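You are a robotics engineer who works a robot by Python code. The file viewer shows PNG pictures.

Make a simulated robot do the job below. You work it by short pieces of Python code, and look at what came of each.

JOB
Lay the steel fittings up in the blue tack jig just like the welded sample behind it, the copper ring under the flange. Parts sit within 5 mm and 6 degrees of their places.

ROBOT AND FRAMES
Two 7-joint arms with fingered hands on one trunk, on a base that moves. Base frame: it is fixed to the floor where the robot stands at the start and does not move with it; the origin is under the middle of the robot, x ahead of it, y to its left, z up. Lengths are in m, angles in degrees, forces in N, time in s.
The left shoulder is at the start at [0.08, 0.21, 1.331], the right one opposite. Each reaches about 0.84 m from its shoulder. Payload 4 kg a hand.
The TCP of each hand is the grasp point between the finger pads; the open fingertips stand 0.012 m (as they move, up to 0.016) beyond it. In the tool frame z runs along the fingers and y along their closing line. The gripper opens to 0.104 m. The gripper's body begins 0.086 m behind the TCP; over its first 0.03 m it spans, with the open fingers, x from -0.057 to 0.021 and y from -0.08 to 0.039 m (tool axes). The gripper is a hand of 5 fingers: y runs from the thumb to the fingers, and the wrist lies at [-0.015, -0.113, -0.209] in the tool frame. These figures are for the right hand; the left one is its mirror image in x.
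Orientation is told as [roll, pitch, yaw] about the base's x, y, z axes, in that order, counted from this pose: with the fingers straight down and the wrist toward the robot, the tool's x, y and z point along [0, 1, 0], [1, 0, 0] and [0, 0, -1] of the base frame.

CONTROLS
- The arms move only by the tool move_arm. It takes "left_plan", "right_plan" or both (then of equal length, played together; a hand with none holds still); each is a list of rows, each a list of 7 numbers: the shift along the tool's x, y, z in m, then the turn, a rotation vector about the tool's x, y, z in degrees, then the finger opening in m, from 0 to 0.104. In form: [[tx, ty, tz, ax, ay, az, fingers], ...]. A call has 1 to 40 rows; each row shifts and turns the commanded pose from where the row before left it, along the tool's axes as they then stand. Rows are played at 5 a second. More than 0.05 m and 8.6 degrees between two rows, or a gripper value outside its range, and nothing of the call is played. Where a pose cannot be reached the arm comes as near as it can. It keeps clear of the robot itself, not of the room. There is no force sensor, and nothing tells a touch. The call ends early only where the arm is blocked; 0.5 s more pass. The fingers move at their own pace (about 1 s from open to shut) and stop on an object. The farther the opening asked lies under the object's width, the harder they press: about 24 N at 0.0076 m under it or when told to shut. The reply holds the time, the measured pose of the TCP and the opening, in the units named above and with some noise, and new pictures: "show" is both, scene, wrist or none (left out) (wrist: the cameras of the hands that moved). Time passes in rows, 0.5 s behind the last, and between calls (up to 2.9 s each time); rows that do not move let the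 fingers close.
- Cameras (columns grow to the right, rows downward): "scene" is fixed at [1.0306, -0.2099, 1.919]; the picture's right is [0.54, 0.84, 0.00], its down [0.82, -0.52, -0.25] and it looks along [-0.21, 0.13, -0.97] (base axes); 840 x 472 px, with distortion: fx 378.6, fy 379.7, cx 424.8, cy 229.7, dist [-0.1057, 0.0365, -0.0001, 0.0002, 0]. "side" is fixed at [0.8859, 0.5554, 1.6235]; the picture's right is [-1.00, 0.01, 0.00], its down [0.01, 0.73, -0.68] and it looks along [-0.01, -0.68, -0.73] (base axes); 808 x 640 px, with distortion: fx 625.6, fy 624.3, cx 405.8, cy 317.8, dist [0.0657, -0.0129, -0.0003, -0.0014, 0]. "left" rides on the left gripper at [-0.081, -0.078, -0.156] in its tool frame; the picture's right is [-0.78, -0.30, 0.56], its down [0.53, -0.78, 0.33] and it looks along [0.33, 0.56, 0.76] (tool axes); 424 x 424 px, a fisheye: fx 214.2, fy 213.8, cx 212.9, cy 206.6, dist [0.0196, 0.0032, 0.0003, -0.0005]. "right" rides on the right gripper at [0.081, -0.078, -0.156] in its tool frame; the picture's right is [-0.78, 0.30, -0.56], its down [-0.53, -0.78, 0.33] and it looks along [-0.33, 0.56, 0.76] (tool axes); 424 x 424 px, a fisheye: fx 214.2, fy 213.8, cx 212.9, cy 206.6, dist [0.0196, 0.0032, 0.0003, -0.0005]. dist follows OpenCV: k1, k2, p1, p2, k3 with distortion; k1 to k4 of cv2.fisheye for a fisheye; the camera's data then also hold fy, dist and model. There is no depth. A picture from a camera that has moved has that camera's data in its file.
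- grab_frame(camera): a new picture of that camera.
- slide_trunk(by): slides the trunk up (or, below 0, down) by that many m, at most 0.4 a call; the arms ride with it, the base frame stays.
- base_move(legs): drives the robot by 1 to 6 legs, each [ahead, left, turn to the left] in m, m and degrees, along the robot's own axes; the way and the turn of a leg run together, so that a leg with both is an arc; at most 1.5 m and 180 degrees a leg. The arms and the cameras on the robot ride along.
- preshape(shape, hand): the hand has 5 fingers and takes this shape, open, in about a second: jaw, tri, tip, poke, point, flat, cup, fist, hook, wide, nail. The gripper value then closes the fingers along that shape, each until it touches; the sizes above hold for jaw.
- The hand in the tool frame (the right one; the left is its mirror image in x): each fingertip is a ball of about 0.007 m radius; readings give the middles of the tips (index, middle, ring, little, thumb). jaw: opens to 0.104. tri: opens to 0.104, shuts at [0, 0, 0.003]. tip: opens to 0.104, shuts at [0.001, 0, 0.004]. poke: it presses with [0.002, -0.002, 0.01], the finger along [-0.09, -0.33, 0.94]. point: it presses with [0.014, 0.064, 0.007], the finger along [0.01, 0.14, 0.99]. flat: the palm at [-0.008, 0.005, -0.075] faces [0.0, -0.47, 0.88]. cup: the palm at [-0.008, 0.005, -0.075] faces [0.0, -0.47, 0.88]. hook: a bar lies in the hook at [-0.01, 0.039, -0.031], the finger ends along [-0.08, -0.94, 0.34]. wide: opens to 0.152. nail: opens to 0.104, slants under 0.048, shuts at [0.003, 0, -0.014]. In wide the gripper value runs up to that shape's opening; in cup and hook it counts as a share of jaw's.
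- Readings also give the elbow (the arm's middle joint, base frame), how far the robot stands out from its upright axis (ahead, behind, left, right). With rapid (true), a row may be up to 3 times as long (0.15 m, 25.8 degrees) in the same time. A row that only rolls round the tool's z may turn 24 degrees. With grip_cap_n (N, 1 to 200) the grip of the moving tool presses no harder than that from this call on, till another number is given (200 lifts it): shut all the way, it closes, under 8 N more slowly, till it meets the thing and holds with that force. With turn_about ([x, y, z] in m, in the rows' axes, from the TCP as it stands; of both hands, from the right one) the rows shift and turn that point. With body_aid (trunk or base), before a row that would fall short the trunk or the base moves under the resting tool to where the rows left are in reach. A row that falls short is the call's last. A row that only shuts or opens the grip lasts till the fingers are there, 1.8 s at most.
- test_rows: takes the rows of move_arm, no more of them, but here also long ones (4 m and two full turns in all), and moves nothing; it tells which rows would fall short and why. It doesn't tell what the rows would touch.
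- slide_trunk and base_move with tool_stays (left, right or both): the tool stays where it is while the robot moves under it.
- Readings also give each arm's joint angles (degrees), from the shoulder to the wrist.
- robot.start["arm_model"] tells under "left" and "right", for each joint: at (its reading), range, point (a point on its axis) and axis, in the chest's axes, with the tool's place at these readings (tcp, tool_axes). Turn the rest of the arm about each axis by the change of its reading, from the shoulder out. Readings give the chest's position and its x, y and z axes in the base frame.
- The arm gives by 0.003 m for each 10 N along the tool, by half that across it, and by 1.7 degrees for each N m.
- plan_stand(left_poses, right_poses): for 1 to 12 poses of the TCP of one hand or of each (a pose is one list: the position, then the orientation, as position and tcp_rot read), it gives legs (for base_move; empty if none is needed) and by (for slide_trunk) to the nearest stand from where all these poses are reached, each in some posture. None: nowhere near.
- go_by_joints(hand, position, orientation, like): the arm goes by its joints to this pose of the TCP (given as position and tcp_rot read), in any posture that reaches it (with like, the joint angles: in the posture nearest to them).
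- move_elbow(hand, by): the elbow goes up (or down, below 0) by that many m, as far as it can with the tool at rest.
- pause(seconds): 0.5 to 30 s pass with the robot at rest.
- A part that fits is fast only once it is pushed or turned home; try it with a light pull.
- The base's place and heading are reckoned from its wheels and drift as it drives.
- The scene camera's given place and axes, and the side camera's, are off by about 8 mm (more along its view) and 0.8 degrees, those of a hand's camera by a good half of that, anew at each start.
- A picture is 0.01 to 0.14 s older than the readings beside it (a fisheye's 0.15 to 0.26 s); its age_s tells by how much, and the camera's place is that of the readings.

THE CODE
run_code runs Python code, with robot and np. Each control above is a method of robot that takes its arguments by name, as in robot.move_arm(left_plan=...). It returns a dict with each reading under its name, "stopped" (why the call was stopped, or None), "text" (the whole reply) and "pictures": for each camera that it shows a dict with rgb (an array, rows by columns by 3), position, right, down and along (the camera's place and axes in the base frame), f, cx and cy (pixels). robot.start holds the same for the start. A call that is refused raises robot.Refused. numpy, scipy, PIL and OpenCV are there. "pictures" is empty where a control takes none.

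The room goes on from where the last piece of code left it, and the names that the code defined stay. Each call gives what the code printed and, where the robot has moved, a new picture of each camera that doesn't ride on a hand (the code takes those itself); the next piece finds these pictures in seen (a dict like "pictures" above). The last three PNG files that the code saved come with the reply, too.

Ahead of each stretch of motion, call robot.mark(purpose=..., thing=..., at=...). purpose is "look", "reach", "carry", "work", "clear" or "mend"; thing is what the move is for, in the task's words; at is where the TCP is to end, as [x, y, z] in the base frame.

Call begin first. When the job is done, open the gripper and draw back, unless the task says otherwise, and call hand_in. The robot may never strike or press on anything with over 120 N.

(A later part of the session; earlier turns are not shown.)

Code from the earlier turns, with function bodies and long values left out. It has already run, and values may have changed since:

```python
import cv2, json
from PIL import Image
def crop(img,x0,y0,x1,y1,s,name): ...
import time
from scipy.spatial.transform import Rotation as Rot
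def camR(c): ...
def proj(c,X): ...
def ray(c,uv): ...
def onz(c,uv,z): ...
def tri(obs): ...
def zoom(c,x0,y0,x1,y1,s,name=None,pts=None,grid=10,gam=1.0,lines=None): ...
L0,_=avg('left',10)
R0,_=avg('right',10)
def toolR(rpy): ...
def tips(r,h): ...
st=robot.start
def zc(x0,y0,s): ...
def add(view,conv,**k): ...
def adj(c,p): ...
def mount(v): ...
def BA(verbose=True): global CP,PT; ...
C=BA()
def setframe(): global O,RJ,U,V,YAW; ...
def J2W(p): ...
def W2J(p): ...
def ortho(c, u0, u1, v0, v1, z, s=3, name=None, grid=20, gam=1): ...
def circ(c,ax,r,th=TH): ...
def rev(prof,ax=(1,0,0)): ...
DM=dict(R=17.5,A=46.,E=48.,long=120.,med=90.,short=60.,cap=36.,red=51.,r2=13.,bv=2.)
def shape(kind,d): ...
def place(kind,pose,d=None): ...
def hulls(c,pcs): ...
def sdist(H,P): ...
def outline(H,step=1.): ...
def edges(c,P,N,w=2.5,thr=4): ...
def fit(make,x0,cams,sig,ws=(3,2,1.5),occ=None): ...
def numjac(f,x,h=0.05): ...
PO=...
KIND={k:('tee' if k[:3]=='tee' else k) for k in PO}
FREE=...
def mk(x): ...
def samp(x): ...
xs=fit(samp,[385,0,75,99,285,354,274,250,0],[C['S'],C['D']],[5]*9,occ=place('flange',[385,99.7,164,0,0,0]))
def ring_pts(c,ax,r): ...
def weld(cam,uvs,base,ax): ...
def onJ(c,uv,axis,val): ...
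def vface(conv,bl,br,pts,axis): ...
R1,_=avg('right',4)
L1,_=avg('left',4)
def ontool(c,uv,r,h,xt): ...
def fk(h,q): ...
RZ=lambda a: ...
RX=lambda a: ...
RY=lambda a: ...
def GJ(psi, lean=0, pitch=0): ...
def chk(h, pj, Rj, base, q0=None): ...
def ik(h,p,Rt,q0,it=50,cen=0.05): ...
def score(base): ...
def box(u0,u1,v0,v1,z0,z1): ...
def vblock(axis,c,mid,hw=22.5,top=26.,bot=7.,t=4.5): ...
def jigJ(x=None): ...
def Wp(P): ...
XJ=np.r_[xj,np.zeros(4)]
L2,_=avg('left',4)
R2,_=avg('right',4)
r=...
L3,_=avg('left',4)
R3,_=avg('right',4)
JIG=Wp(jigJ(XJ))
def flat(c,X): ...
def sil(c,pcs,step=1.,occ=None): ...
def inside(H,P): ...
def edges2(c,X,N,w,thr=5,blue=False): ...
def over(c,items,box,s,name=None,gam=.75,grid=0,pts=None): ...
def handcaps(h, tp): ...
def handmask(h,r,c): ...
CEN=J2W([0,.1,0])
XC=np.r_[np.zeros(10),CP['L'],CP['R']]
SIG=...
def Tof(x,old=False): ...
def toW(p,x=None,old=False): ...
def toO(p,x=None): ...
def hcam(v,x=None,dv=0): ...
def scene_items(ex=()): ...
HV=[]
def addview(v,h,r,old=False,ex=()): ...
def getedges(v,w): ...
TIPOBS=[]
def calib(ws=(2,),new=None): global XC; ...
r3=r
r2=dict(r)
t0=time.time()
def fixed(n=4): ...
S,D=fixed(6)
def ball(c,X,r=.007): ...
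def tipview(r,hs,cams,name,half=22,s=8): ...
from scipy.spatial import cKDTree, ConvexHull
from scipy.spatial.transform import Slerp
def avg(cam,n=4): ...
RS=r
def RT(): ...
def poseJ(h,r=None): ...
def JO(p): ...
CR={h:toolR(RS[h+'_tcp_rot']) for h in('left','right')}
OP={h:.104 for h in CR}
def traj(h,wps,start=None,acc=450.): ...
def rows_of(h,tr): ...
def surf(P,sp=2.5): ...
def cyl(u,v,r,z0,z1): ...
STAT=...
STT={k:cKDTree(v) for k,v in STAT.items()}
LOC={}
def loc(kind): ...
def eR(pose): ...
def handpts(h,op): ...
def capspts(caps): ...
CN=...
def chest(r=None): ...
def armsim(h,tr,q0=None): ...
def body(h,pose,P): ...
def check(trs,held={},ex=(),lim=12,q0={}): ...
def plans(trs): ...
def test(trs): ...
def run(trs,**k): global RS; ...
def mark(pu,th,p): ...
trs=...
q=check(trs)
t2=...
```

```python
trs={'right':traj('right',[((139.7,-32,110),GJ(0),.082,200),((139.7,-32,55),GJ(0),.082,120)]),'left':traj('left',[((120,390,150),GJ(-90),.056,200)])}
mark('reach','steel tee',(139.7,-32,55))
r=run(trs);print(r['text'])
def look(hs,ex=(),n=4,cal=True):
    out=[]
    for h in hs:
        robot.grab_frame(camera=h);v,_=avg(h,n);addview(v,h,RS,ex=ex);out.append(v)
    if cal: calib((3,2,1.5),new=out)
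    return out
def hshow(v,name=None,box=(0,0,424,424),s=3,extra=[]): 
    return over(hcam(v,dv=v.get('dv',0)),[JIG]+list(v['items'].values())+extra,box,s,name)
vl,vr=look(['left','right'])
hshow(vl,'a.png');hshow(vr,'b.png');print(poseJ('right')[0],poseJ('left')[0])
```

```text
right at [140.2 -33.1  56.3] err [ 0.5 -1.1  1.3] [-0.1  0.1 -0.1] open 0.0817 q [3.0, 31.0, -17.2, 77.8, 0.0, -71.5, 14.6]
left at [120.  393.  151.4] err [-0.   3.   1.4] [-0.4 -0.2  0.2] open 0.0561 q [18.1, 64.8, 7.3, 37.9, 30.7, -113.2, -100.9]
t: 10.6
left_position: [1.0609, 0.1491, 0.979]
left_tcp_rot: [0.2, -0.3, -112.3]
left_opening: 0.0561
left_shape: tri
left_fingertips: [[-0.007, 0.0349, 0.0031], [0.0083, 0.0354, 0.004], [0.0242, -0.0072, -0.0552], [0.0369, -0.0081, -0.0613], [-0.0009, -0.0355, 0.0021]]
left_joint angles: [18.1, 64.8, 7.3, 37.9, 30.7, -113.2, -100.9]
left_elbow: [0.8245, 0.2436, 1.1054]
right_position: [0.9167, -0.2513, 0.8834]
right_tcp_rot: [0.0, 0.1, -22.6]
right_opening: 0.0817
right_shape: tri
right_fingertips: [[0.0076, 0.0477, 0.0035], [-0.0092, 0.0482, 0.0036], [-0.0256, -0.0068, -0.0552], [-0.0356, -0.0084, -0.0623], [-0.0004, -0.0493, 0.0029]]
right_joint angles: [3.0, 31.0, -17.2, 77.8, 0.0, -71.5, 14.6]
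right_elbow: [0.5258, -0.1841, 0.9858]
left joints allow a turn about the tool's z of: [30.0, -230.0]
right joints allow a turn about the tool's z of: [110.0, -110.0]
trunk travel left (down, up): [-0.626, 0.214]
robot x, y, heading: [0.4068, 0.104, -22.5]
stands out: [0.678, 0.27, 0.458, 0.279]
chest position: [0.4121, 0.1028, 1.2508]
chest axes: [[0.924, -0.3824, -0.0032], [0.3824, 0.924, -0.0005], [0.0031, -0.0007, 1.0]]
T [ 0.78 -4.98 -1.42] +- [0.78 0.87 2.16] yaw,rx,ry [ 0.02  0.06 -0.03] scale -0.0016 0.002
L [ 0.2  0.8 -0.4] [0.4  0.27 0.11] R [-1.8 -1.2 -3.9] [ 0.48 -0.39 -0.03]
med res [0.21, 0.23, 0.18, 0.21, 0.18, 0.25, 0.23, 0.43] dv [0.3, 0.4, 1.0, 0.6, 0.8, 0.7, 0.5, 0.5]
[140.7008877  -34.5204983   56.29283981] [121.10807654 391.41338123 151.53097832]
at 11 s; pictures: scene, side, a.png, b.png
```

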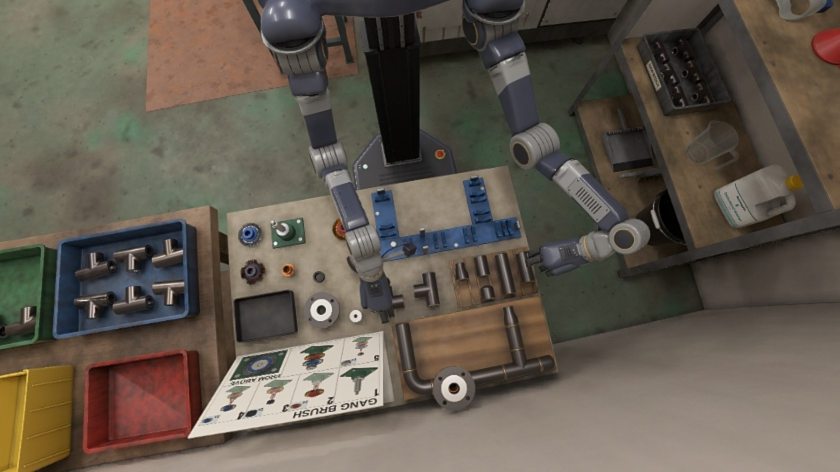

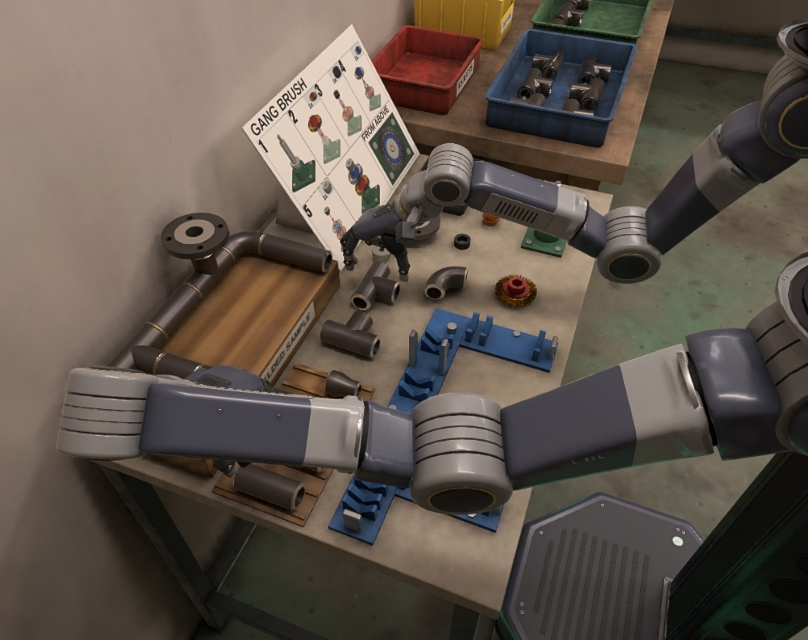

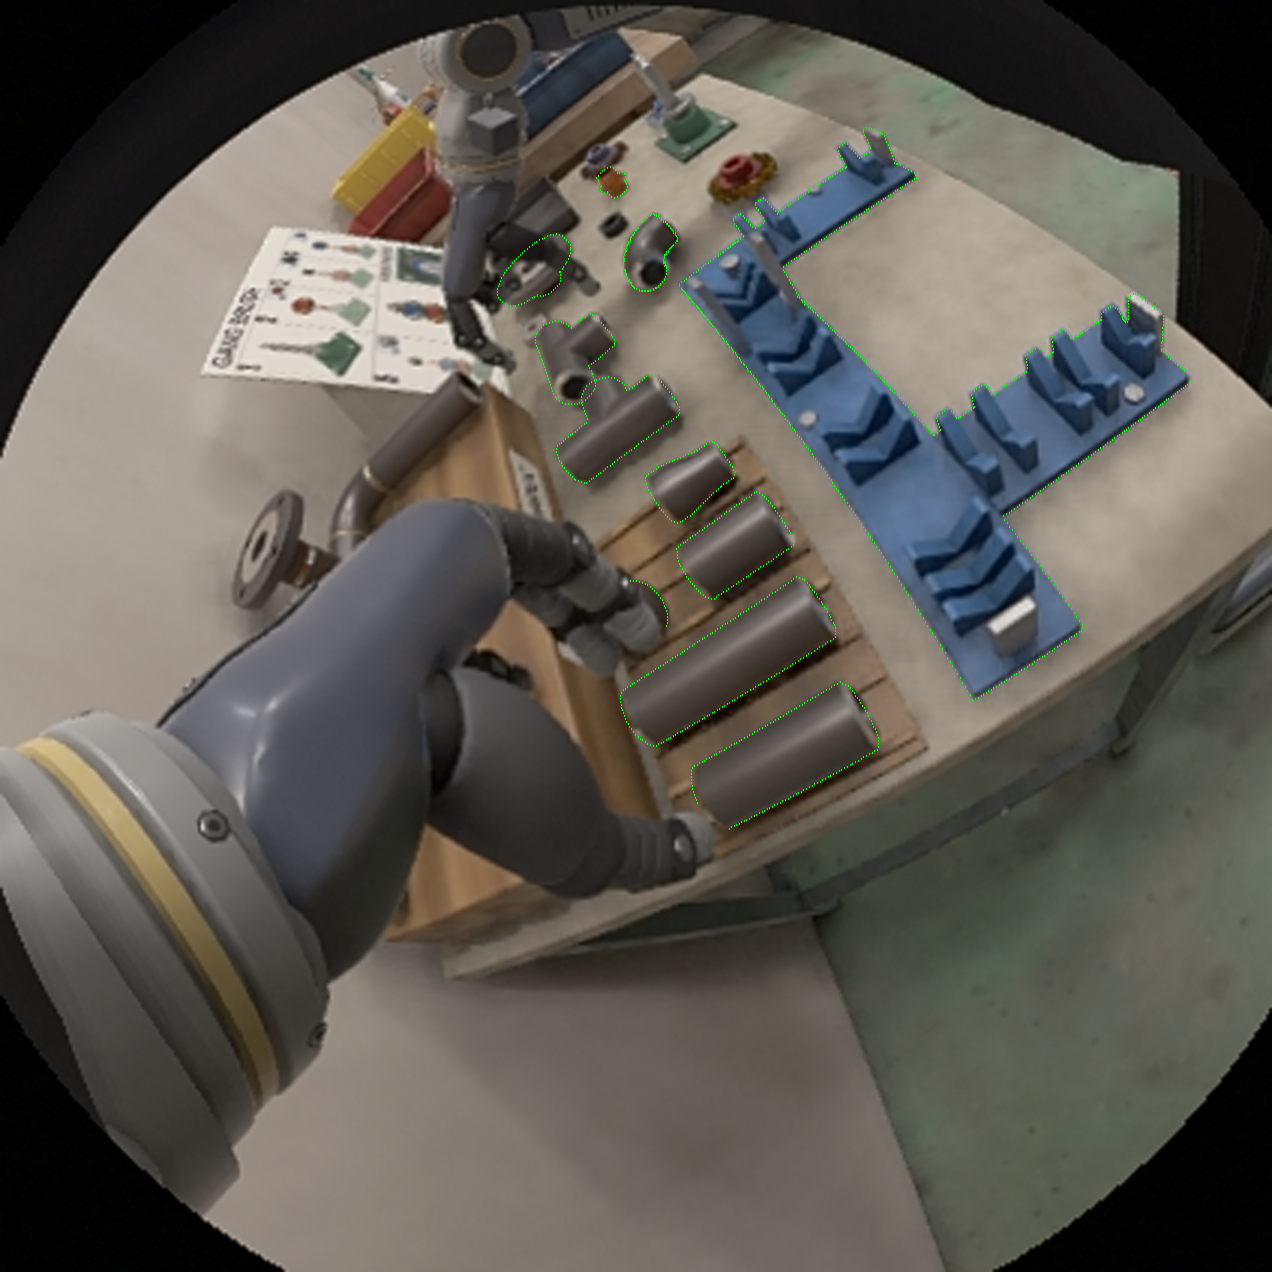

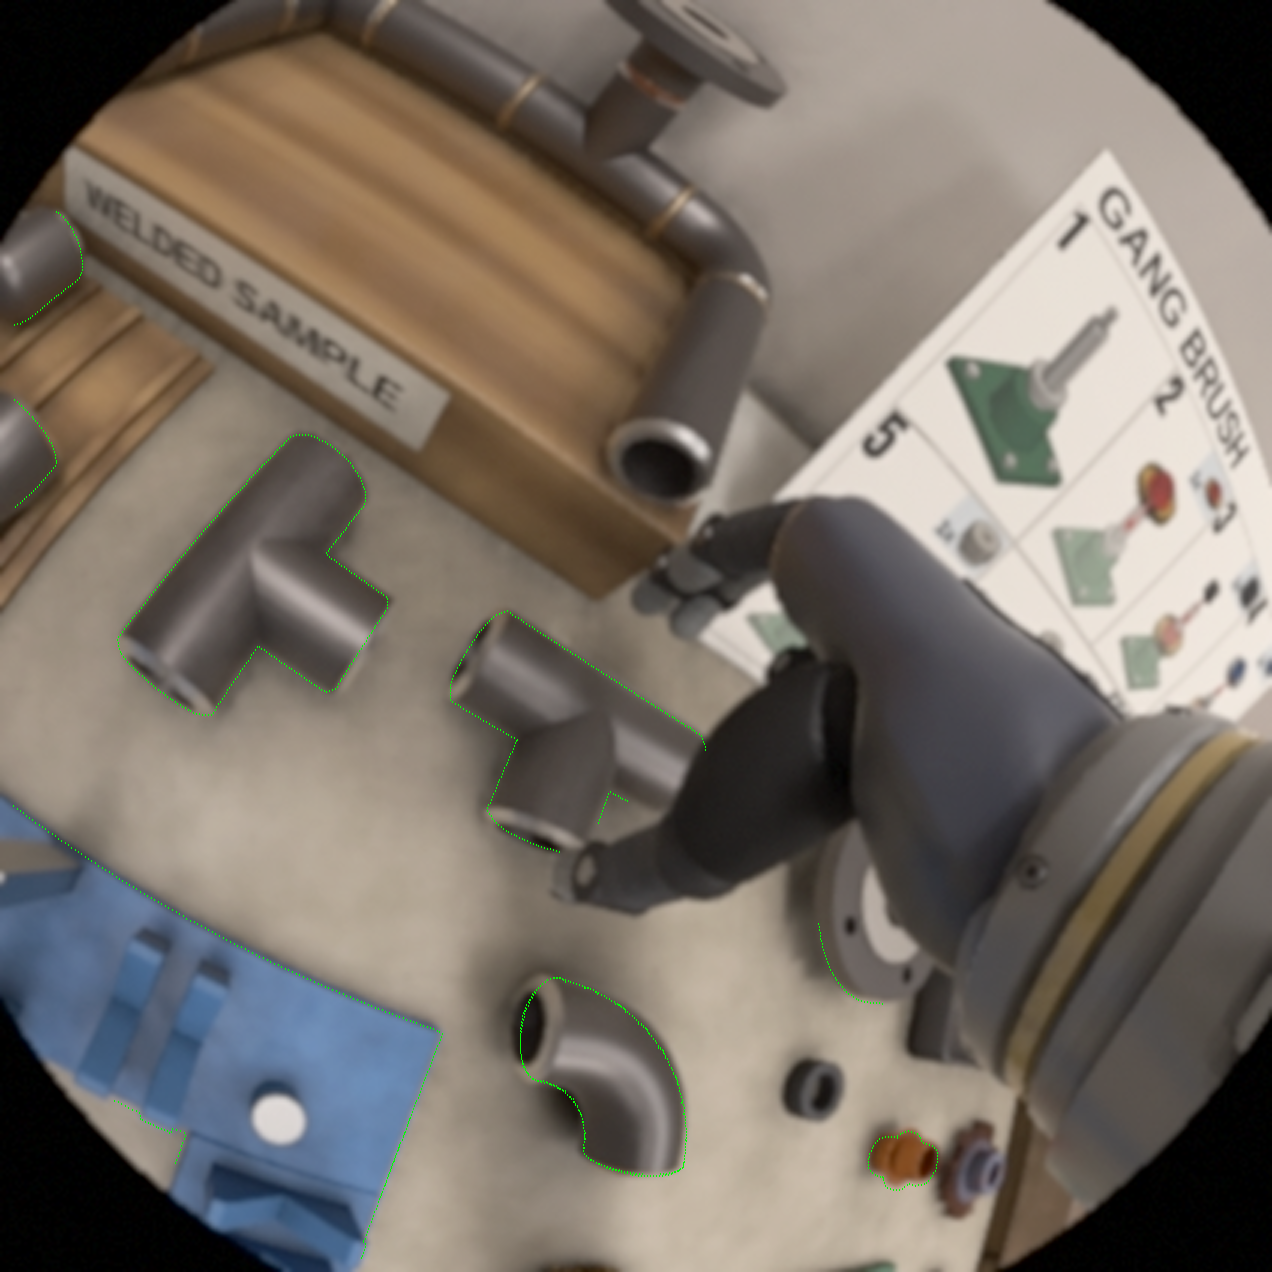

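```python
S,D=fixed(5)
tipview(RS,None,[(D,['right']),(hcam(vl,dv=vl['dv']),['right']),(hcam(vr,dv=vr['dv']),['right'])],'a.png',half=20,s=10)
def fit2(make,x0,cams,sig,ws=(3,2,1.5),occ=None,wt=None,ret=False):
    # outline fit; model points are tracked as weighted by their nearest vertices
    x=np.array(x0,float);x0=x.copy();sig=np.array(sig,float)
    for w in ws:
        pcs=make(x);Vv=np.vstack(pcs);dV=[(np.vstack(make(x+.05*np.eye(len(x))[j]))-Vv)/.05 for j in range(len(x))]
        A=[];B=[];W=[]
        for ci,c in enumerate(cams):
            X,N=sil(c,pcs,1.,occ=occ)
            if len(X)<3: continue
            X,N,e,wg=edges2(c,X,N,w)
            if len(X)<3: continue
            # barycentric-like: the two vertices of the edge the point lies on
            d=np.linalg.norm(X[:,None]-Vv[None],axis=2);i=d.argmin(1);a=Vv[i]
            ex=d[np.arange(len(X)),i][:,None]+d-np.linalg.norm(a[:,None]-Vv[None],axis=2);ex[np.arange(len(X)),i]=9;j=ex.argmin(1)
            f=(d[np.arange(len(X)),i]/(d[np.arange(len(X)),i]+d[np.arange(len(X)),j]+1e-9))[:,None]
            p=proj(c,X);B.append(((p-e)*N).sum(1));W.append(wg*(wt[ci] if wt else 1))
            A.append(np.array([((proj(c,X+.05*(g[i]*(1-f)+g[j]*f))-p)*N).sum(1)/.05 for g in dV]).T)
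        A=np.vstack(A);B=np.concatenate(B);W=np.concatenate(W);dx=np.zeros(len(x))
        for it in range(12):
            rr=(B+A@dx)*W/.5;ww=(W/.5)**2/(1+rr**2)/3
            H=A.T@(A*ww[:,None])+np.diag(1/sig**2);dx=-np.linalg.solve(H,A.T@(ww*B)+(x-x0)/sig**2)
        x=x+dx
    return (x,np.sqrt(np.diag(np.linalg.inv(H)))) if ret else x
_shape=shape
def shape(kind,d):
    if kind=='elbow':
        R=d['R'];b=d['bv'];E=d['E'];s=d.get('es',3.);e=E-s;a=np.linspace(0,np.pi/2,11)
        cs=[circ((E,0,0),(-1,0,0),R-3),circ((E-b,0,0),(-1,0,0),R)]+[circ((e-e*np.sin(t),e-e*np.cos(t),0),(-np.cos(t),np.sin(t),0),R) for t in a]+[circ((0,E-b,0),(0,1,0),R),circ((0,E,0),(0,1,0),R-3)]
        return [np.vstack(cs[i:i+2]) for i in range(len(cs)-1)]
    return _shape(kind,d)
hc=lambda v:hcam(v,dv=v.get('dv',0))
cams=[C['S'],C['D'],hc(L3),hc(R3),hc(vl),hc(vr)]
FREE['elbow']=['R','E','es'];DM['es']=4.;DM['E']=49.5
for k in ['elbow','teeA','teeB','med','long','short','cap','red']:
    def mk(x,k=k):
        d=dict(DM);d.update(zip(FREE[k],x[5:]));return place(KIND[k],np.r_[x[:3],0,x[4],x[3]],d)
    oc=[p for j,it in scene_items([k]).items() for p in it]
    x,sd=fit2(mk,list(PO[k][:3])+[PO[k][5],PO[k][4]]+[DM[a] for a in FREE[k]],cams,[5,5,3,8,3 if k=='red' else .1]+[3]*len(FREE[k]),ws=(3,2,2,1.5),occ=oc,ret=True)
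    print(k,x.round(1),sd.round(1),FREE[k])
    if k=='elbow': over(cams[-1],[mk(x)],(160,310,245,400),10,'b.png');xe=x
zoom(vr,170,0,270,70,10,'c.png',gam=.7,grid=0)
```

```text
elbow [  51.6 -104.3   11.7   98.4   -0.    18.7   48.     9.2] [0.2 0.2 0.3 0.2 0.1 0.1 0.2 0.4] ['R', 'E', 'es']
teeA [136.5  94.9  11.7 178.   -0.   18.5  46.7] [0.1 0.1 0.2 0.1 0.1 0.1 0.1] ['R', 'A']
teeB [154.2 -31.9  12.8  89.7   0.   18.4  47.2] [0.2 0.2 0.3 0.2 0.1 0.1 0.2] ['R', 'A']
med [124.8 374.2  16.1   0.    0.   18.8  88.4] [0.2 0.2 0.4 0.3 0.1 0.1 0.4] ['R', 'med']
long [133.7 312.4  15.6   0.1   0.   18.8 118.6] [0.2 0.2 0.3 0.2 0.1 0.1 0.4] ['R', 'long']
short [ 98.6 251.1  17.5   0.2   0.   18.8  58. ] [0.2 0.2 0.4 0.6 0.1 0.2 0.4] ['R', 'short']
cap [175.  250.9  16.9 180.8  -0.   18.5  41. ] [0.2 0.2 0.4 1.6 0.1 0.2 0.4] ['R', 'cap']
red [102.8 188.9  16.2 181.2   2.6  48.2  13.6] [0.2 0.2 0.3 0.8 1.2 0.4 0.2] ['red', 'r2']
at 11 s; pictures: a.png, b.png, c.png
```

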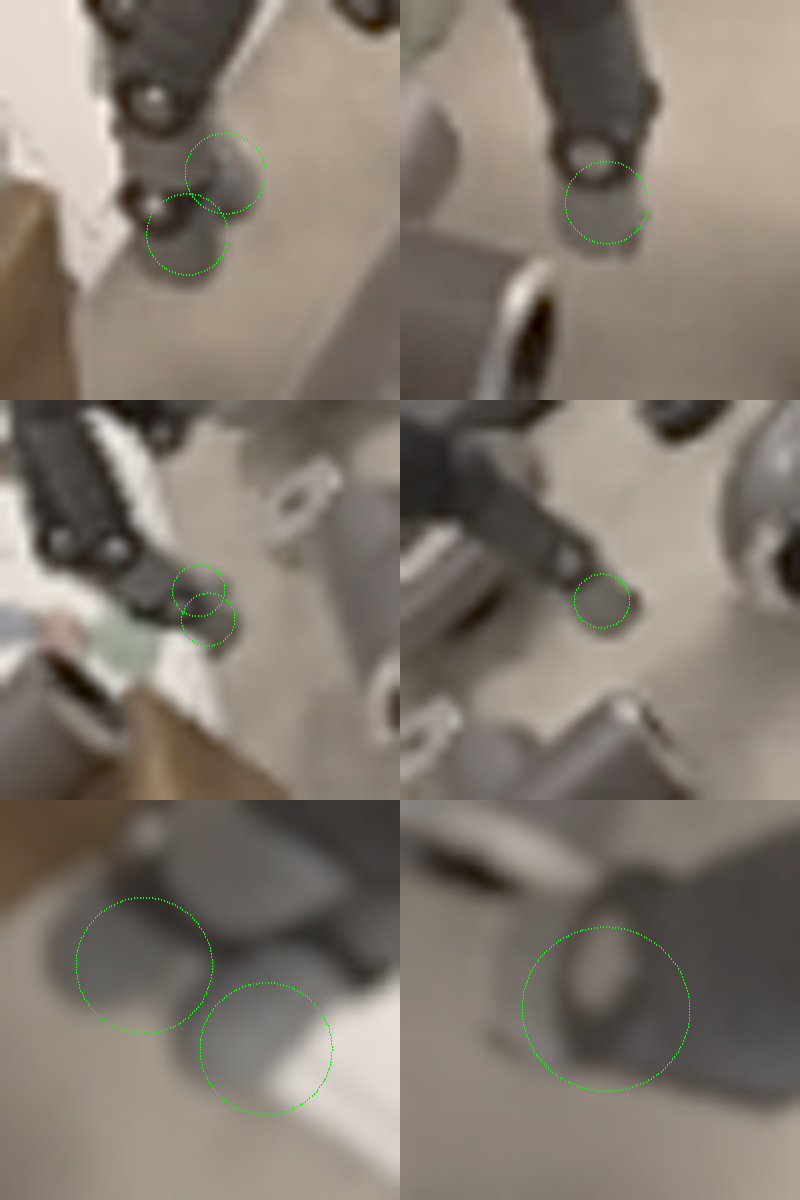

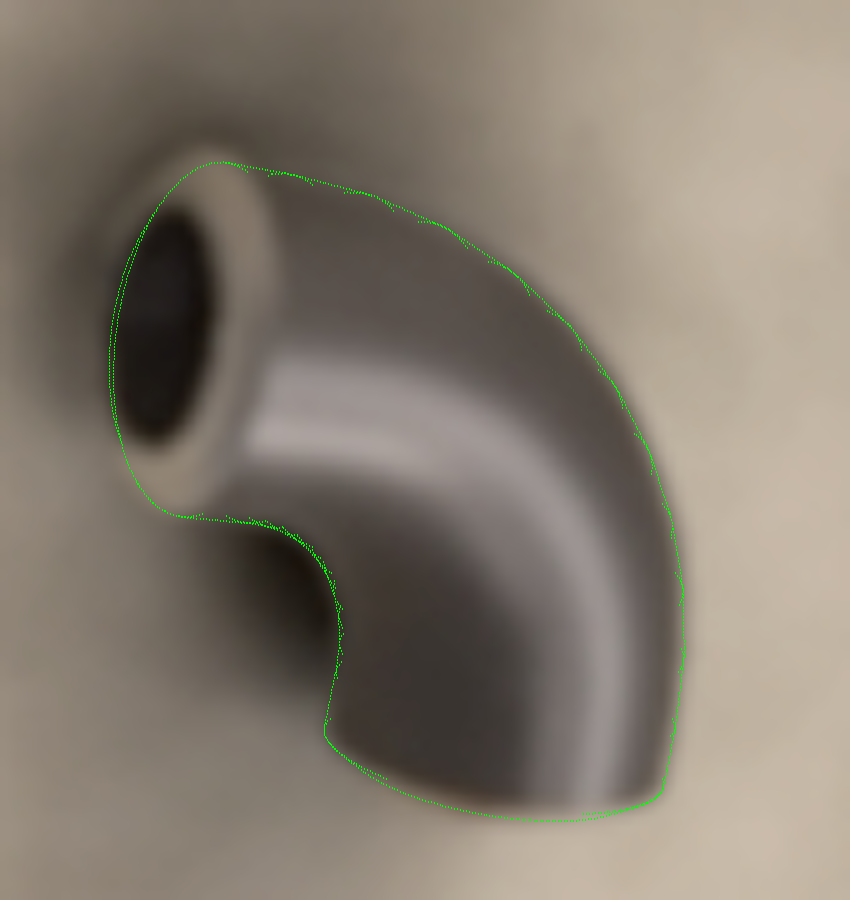

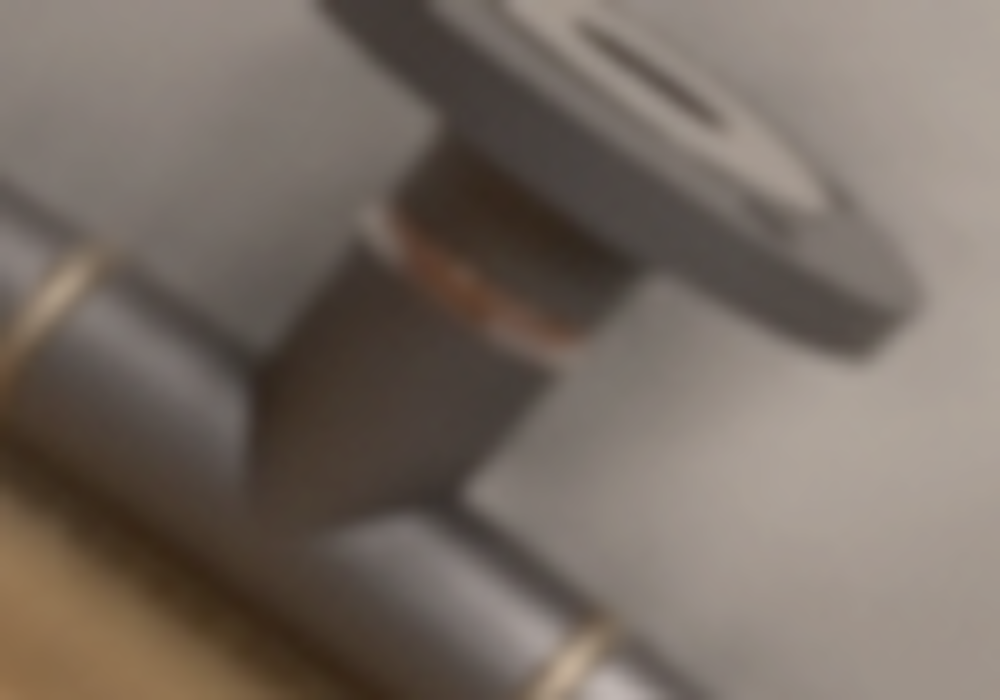

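```python
g=robot.grab_frame(camera='right');print({k:v for k,v in g.items() if k!='pictures'},g['pictures']['right']['age_s'])
v2,_=avg('right',5);v2l,_=avg('left',5)
print((v2['position']-vr['position'])*1000,np.degrees(Rot.from_matrix(camR(v2)@camR(vr).T).as_rotvec()),(v2l['position']-vl['position'])*1000)
print(np.abs(v2['rgb'].astype(int)-vr['rgb']).mean(),np.abs(v2l['rgb'].astype(int)-vl['rgb']).mean())
def flow(a,b):
    f=cv2.calcOpticalFlowFarneback(cv2.cvtColor(a,cv2.COLOR_RGB2GRAY),cv2.cvtColor(b,cv2.COLOR_RGB2GRAY),None,.5,2,25,5,5,1.1,0);return f
f=flow(vr['rgb'],v2['rgb'])
for p in[(85,190),(200,360),(95,370),(220,200),(215,150)]:print(p,f[p[1],p[0]].round(2))
Image.fromarray(np.clip(128+3*(v2['rgb'].astype(int)-vr['rgb']),0,255).astype(np.uint8)).resize((848,848)).save('a.png')
```

```text
{'stopped': None, 'text': 'taken', 'taken': ''} 0.235
[0. 0. 0.] [-0.  0.  0.] [0. 0. 0.]
1.5231565948736205 3.365692120564851
(85, 190) [0.01 0.01]
(200, 360) [-0.03 -0.02]
(95, 370) [ 0. -0.]
(220, 200) [0. 0.]
(215, 150) [0.03 0.01]
at 11 s; pictures: a.png
```

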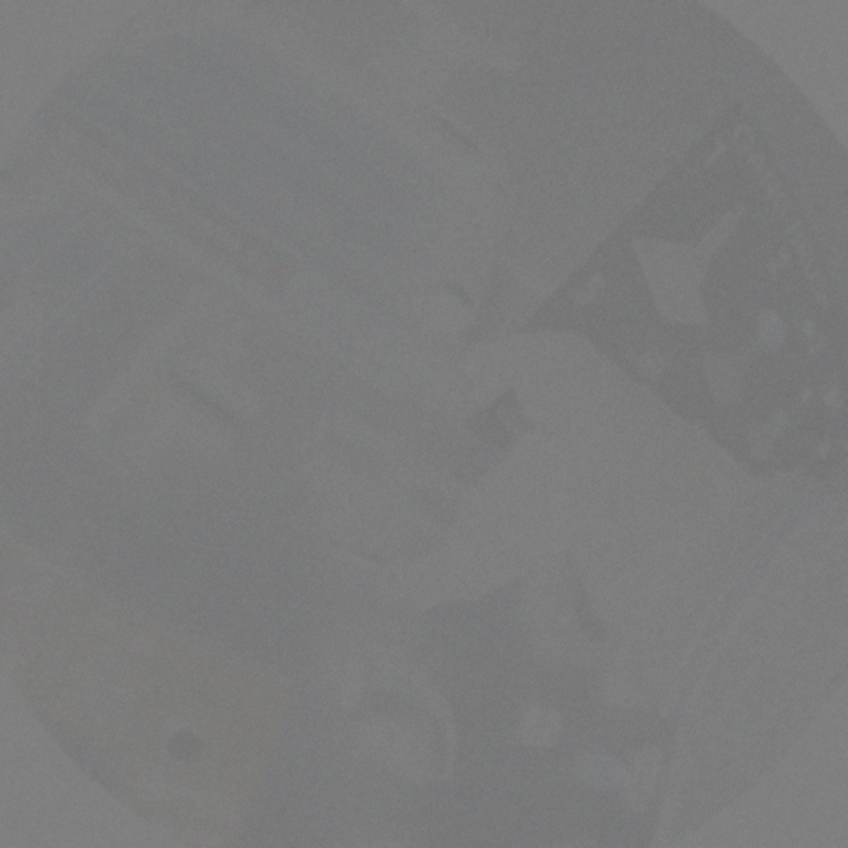

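```python
def tipobs(cam,r,h,idx,off,sg,hand=False):
    T=tips(r,h)[idx]
    if hand: g=lambda x:proj(hcam(cam,x),toW(T,x)).mean(0)
    else: g=lambda x:proj(cam,toW(T,x)).mean(0)
    tg=g(XC)+np.array(off);TIPOBS.append(lambda x:(g(x)-tg)/sg)
tipobs(D,RS,'right',[0,1,4],(-.3,1.0),.5)
tipobs(vl,RS,'right',[0,1,4],(.3,.6),.5,True)
tipobs(vr,RS,'right',[0,1,4],(-2.5,-1.2),.9,True)
calib((1.5,))
tipview(RS,None,[(hc(vl),['left']),(hc(vr),['right']),(D,['right'])],'a.png',half=20,s=10)
for v,h in((vl,'left'),(vr,'right')):
    R=toolR(RS[h+'_tcp_rot']);print((R.T@(v['position']-RS[h+'_position'])*1000).round(2),(camR(v)@R).round(4).ravel())
for h in('left','right'):
    v=st['pictures'][h];R=toolR(st[h+'_tcp_rot']);print((R.T@(v['position']-st[h+'_position'])*1000).round(2),(camR(v)@R).round(4).ravel())
print(poseJ('right')[0])
```

```text
T [ 0.05 -5.38  0.02] +- [0.51 0.71 1.08] yaw,rx,ry [ 0.01  0.06 -0.02] scale 0.0002 0.0017
L [-0.6  0.  -2.3] [0.4  0.25 0.1 ] R [-0.1 -0.8 -5.4] [ 0.48 -0.4  -0.05]
med res [0.2, 0.2, 0.17, 0.21, 0.2, 0.25, 0.23, 0.44] dv [0.4, 0.4, 1.2, 0.7, 0.6, 0.7, 0.8, 0.8]
[ -80.95  -77.2  -156.09] [-0.7763 -0.2987  0.5551  0.5362 -0.7759  0.3323  0.3314  0.5556  0.7625]
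[  81.7   -78.8  -154.76] [-0.7749  0.2984 -0.5572 -0.5367 -0.7762  0.3308 -0.3338  0.5554  0.7617]
[ -81.    -76.67 -155.47] [-0.7755 -0.2959  0.5576  0.5351 -0.7768  0.3321  0.3349  0.5559  0.7607]
[  80.9  -76.3 -154.9] [-0.7762  0.2962 -0.5566 -0.5348 -0.7768  0.3325 -0.3338  0.5557  0.7614]
[140.99049225 -33.60236455  54.74601543]
at 11 s; pictures: a.png
```

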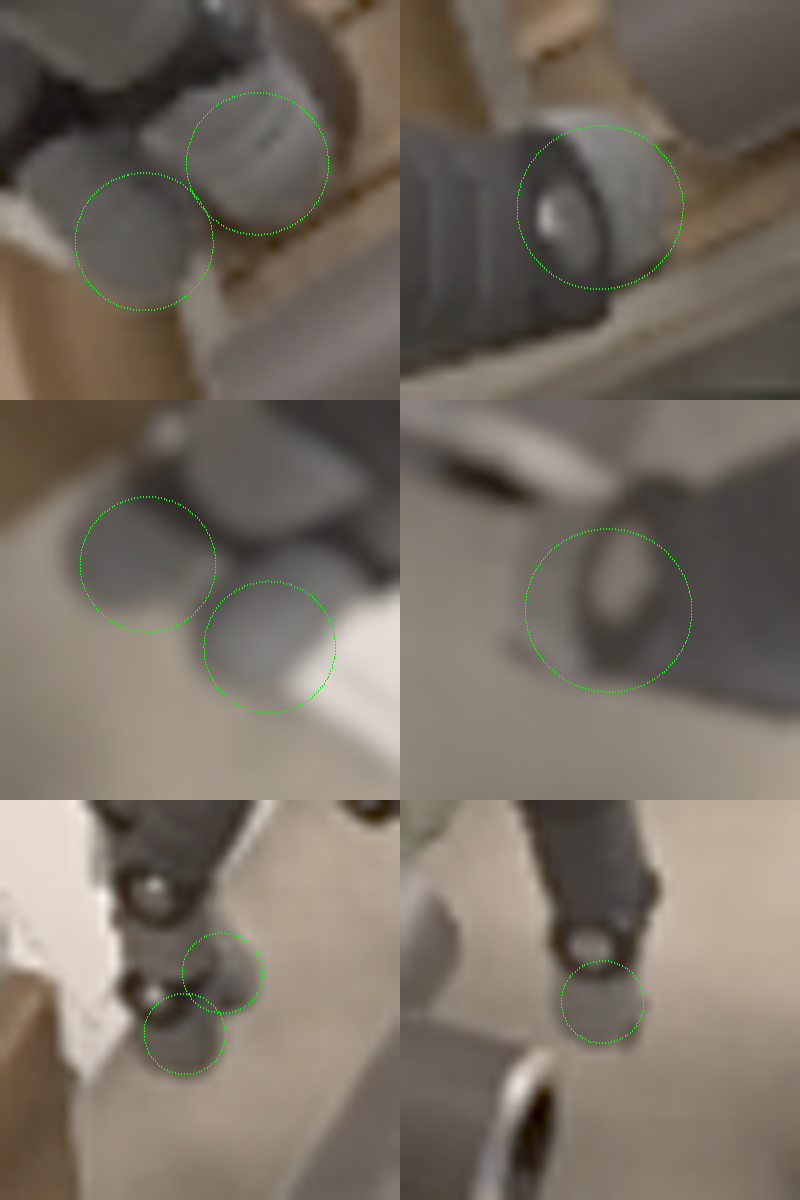

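```python
for n,v in(('st',st['pictures']['left']),('L0',L0),('L1',L1),('L2',L2),('L3',L3),('stR',st['pictures']['right']),('R0',R0),('R1',R1),('R2',R2),('R3',R3)):print(n,v['position'].round(5),v['along'].round(4))
for v in HV:
    h=v['h'];R=toolR(v['r'][h+'_tcp_rot']);print(h,(R.T@(v['position']-v['r'][h+'_position'])*1000).round(2),np.degrees(Rot.from_matrix((camR(v)@R).T@(camR(st['pictures'][h])@toolR(st[h+'_tcp_rot']))).as_rotvec()).round(2))
for rr in(st,r3,RS):
  for h in('left','right'):
    x,R,P,A=fk(h,rr[h+'_joint angles']);cR=np.array(rr['chest axes']).T;print(h,((cR@x+rr['chest position']-rr[h+'_position'])*1000).round(1))
```

```text
st [0.4558 0.0494 1.3166] [ 0.5546  0.3349 -0.7617]
L0 [0.4558 0.0494 1.3166] [ 0.5546  0.3349 -0.7617]
L1 [0.4563 0.0494 1.3171] [ 0.5538  0.3354 -0.762 ]
L2 [ 0.8483 -0.0242  1.3162] [ 0.6407  0.0966 -0.7617]
L3 [ 0.848  -0.0233  1.238 ] [ 0.6391  0.0968 -0.763 ]
stR [ 0.3499 -0.1477  1.2739] [ 0.5557 -0.3338 -0.7614]
R0 [ 0.3499 -0.1477  1.2739] [ 0.5557 -0.3338 -0.7614]
R1 [ 0.3504 -0.1476  1.2744] [ 0.5549 -0.3335 -0.7621]
R2 [ 0.6761 -0.1666  1.2736] [ 0.3831 -0.5196 -0.7637]
R3 [ 0.6757 -0.1645  1.1946] [ 0.3843 -0.52   -0.7627]
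left [ -81.    -76.67 -155.47] [-0. -0.  0.]
right [  80.9  -76.3 -154.9] [-0.  0.  0.]
left [ -81.96  -76.89 -155.83] [-0.12 -0.02  0.01]
right [  79.96  -77.09 -153.43] [ 0.12 -0.06 -0.09]
left [ -80.31  -77.37 -157.63] [-0.03 -0.1  -0.04]
right [  81.22  -77.73 -156.22] [-0.01 -0.02 -0.03]
left [ -80.95  -77.2  -156.09] [ 0.09 -0.16  0.14]
right [  81.7   -78.8  -154.76] [ 0.07 -0.07 -0.11]
left [-2.8  0.5  2.3]
right [-2.6  0.8  1.3]
left [-1.3  2.4  2.7]
right [-2.4  1.4  2.4]
left [-2.9 -0.7  0.5]
right [-3.1  1.7 -0.1]
at 11 s; pictures: none, as the robot has not moved
```

```python
import inspect
DM.update(R=18.5,A=47.2,E=48.5,es=9.,cap=40.5,red=49.5);LOC.clear()
PO['elbow']=[51.6,-104.5,12.8,0,0,98.4];PO['teeA']=[136.4,94.9,12.6,0,0,178];PO['teeB']=[154.2,-31.9,13,0,0,89.7]
PO['med']=[124.9,374.2,16.5,0,0,0];PO['long']=[133.6,312.4,16.3,0,0,0];PO['short']=[98.9,251,16.8,0,0,0];PO['cap']=[174.8,251,16.8,0,0,180];PO['red']=[102.7,189,16.6,0,2,180.5]
MN={}
def mounts():
    for h in('left','right'):
        vs=[v for v in HV if v['h']==h and 'nomount' not in v]
        m=np.array([-1,1,1]) 
        allp=np.mean([toolR(v['r'][v['h']+'_tcp_rot']).T@(v['position']-v['r'][v['h']+'_position'])*(m if v['h']=='left' else 1) for v in HV],0)
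        MN[h]=(allp*(m if h=='left' else 1),Rot.from_matrix([camR(v)@toolR(v['r'][h+'_tcp_rot']) for v in vs]).mean().as_matrix())
mounts();print(MN['right'][0])
def camtool(h): # true camera pose in the tool frame
    c=dict(position=MN[h][0],right=MN[h][1][0],down=MN[h][1][1],along=MN[h][1][2]);c=adj(c,XC[10:16] if h=='left' else XC[16:22]);return c['position'],camR(c)
VIS={}
def vispose(v):
    c=hc(v);p,Rm=camtool(v['h']);R=camR(c).T@Rm;return W2J(c['position']-R@p/(1+XC[9]))*1000,RJ.T@R
def readJ(h,r=None):
    r=r or RS;return W2J(toW(r[h+'_position']))*1000,RJ.T@RT().T@toolR(r[h+'_tcp_rot'])
def poseJ(h,r=None):
    p,R=readJ(h,r)
    if r is None and h in VIS and VIS[h]['r']['t']==RS['t']:
        p2,R2=vispose(VIS[h]);return .8*p2+.2*p,Rot.from_matrix([R,R2]).mean().as_matrix()
    return p,R
SV=np.array([.0007]*3+[np.radians(.08)]*3)
def calib(ws=(2,),new=None,quiet=False):
    global XC
    for w in ws:
        for v in HV:
            if new is None or any(v is n for n in new): getedges(v,w)
        n=len(HV)
        def rv(v,x,dv):
            X,N,e,wt=v['E'];return ((proj(hcam(v,x,dv),X)-e)*N).sum(1)*wt/.5
        x=XC.copy();DV=np.array([v.get('dv',np.zeros(6)) for v in HV])
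        for it in range(5):
            A=np.diag(np.r_[1/SIG,np.tile(1/SV,n)]**2);b=A@np.r_[x,DV.ravel()]
            for i,v in enumerate(HV):
                if len(v['E'][0])<5: continue
                r0=rv(v,x,DV[i]);W=1/(1+r0**2)/6;o=10 if v['h']=='left' else 16
                Jx=np.zeros((len(r0),22))
                for j in list(range(10))+list(range(o,o+6)):Jx[:,j]=(rv(v,x+1e-5*np.eye(22)[j],DV[i])-r0)/1e-5
                Jf=np.c_[Jx,Jx[:,o:o+6]];ix=np.r_[np.arange(22),22+6*i+np.arange(6)]
                A[np.ix_(ix,ix)]+=Jf.T@(Jf*W[:,None]);b[ix]+=Jf.T@(W*r0)
            for f in TIPOBS:
                r0=f(x);Jx=np.array([(f(x+1e-5*np.eye(22)[j])-r0)/1e-5 for j in range(22)]).T;A[:22,:22]+=Jx.T@Jx;b[:22]+=Jx.T@r0
            dx=-np.linalg.solve(A,b);x+=dx[:22];DV+=dx[22:].reshape(-1,6)
        XC=x
        for v,dv in zip(HV,DV):v['dv']=dv
    sd=np.sqrt(np.diag(np.linalg.inv(A)))[:22];mounts()
    print('T',(XC[[0,1,6]]*1000).round(2),'+-',(sd[[0,1,6]]*1000).round(2),np.degrees(XC[[2,7,8]]).round(2),'scale',XC[9].round(4),'L',(XC[10:13]*1000).round(1),np.degrees(XC[13:16]).round(2),'R',(XC[16:19]*1000).round(1),np.degrees(XC[19:22]).round(2))
    for v in (new or []):print(' view',v['h'],'n',len(v['E'][0]),'res',round(float(np.median(np.abs(rv(v,XC,v['dv'])*.5/v['E'][3]))),2),'dv',(v['dv']/SV).round(1))
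def armmask(h,r,c):
    # the other arm, seen in camera c (world0)
    M=np.zeros(c['rgb'].shape[:2],np.uint8);p,R=readJ(h,r);cp,cR=chest(r);P=fk(h,r[h+'_joint angles'])[2]@cR.T*1000+cp
    caps=[(p+R@a,p+R@b,rad) for a,b,rad in handcaps(h,r[h+'_fingertips'])]+[(P[5],P[3],48),(P[3],P[1],52)]
    for a,b,rad in caps:
        for t in np.linspace(0,1,int(np.linalg.norm(b-a)/rad*2)+2):
            X=J2W((a+(b-a)*t)/1000);d=X-c['position'];L=np.linalg.norm(d)
            if L<(rad+8)/1000 or d@c['along']<(0 if c['model']=='fisheye' else .6*L):continue
            q=proj(c,circ(X,d,(rad+3)/1000));cv2.fillConvexPoly(M,cv2.convexHull(q.astype(np.int32)),1)
    return M
HELD={}
def heldpose(h,pose=None):
    k,gp,gR=HELD[h];p,R=pose or poseJ(h);return np.r_[p+R@gp,Rot.from_matrix(R@gR).as_euler('xyz',degrees=True)]
def look(hs,n=4):
    out=[]
    for h in hs:
        v,_=avg(h,n);addview(v,h,RS,ex=[x[0] for x in HELD.values()]);v['mask']|=armmask('left' if h=='right' else 'right',RS,hcam(v))
        v['held']=[p for g in HELD for p in place(KIND[HELD[g][0]],heldpose(g,readJ(g)))];out.append(v);VIS[h]=v
    calib((3,2,1.5),new=out);return out
def fixed(n=4):
    o=[]
    for nm,k in(('scene','S'),('side','D')):
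        c=adj(avg(nm,n)[0],CP[k]);c['mask']=armmask('left',RS,c)|armmask('right',RS,c);o.append(c)
    return o
VIS.update(left=vl,right=vr);calib((1.5,),new=[vl,vr]);print(poseJ('right')[0],readJ('right')[0])
tr={'right':traj('right',[((139.8,-31.9,17),GJ(0),.082,70)])}
check(tr,ex=['teeB'])
mark('reach','steel tee',(139.8,-31.9,17))
tr['right']+=[tr['right'][-1][:2]+(.052,)]*2
r=run(tr);print(r['right_fingertips'])
vr,=look(['right']);hshow(vr,'a.png',(100,120,324,344),5)
S,D=fixed();zoom(D,320,230,440,330,8,'b.png',grid=0,gam=.7)
```

```text
[ 0.08099996 -0.07725556 -0.15554148]
T [-0.01 -5.56 -0.24] +- [0.57 0.8  1.16] [ 0.01  0.06 -0.02] scale 0.0006 L [-0.5 -0.1 -2.4] [0.41 0.26 0.1 ] R [ 0.1 -0.6 -5.4] [ 0.48 -0.4  -0.04]
 view left n 1181 res 0.22 dv [-0.5 -0.2  0.1  0.2  0.4 -0. ]
 view right n 763 res 0.45 dv [-0.3 -0.3  0.5  0.  -0.2 -0.1]
[139.9019182  -32.72831217  54.14519046] [140.90039035 -33.37412396  54.98754143]
right 4 rows; ik err 0.0 margin 44 q [  3.  29. -17.  73.  -1. -65.  15.] elbow [-255. -121.  151.] {'table': (9.3, 'idx1', 4)}
arm-arm (270, 'mid3', 'cam', 2)
right at [140.2 -31.7  18.7] err [0.4 0.2 1.7] [-0.1 -0.2 -0.1] open 0.0535 q [2.8, 28.7, -17.3, 73.9, -1.0, -65.2, 15.4]
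[[0.0088, 0.0373, 0.0038], [-0.0091, 0.0377, 0.0041], [-0.0246, -0.0064, -0.0631], [-0.0363, -0.0067, -0.0684], [0.0003, -0.0288, 0.0024]]
T [-0.07 -5.63 -0.29] +- [0.56 0.8  1.14] [ 0.03  0.07 -0.02] scale 0.0008 L [-0.4 -0.2 -2.4] [0.43 0.26 0.11] R [-0.2 -0.7 -5.6] [ 0.5  -0.46 -0.02]
 view right n 741 res 0.4 dv [ 0.  -0.2 -0.1  0.3 -0.4 -0.3]
at 13 s; pictures: scene, side, a.png, b.png
```

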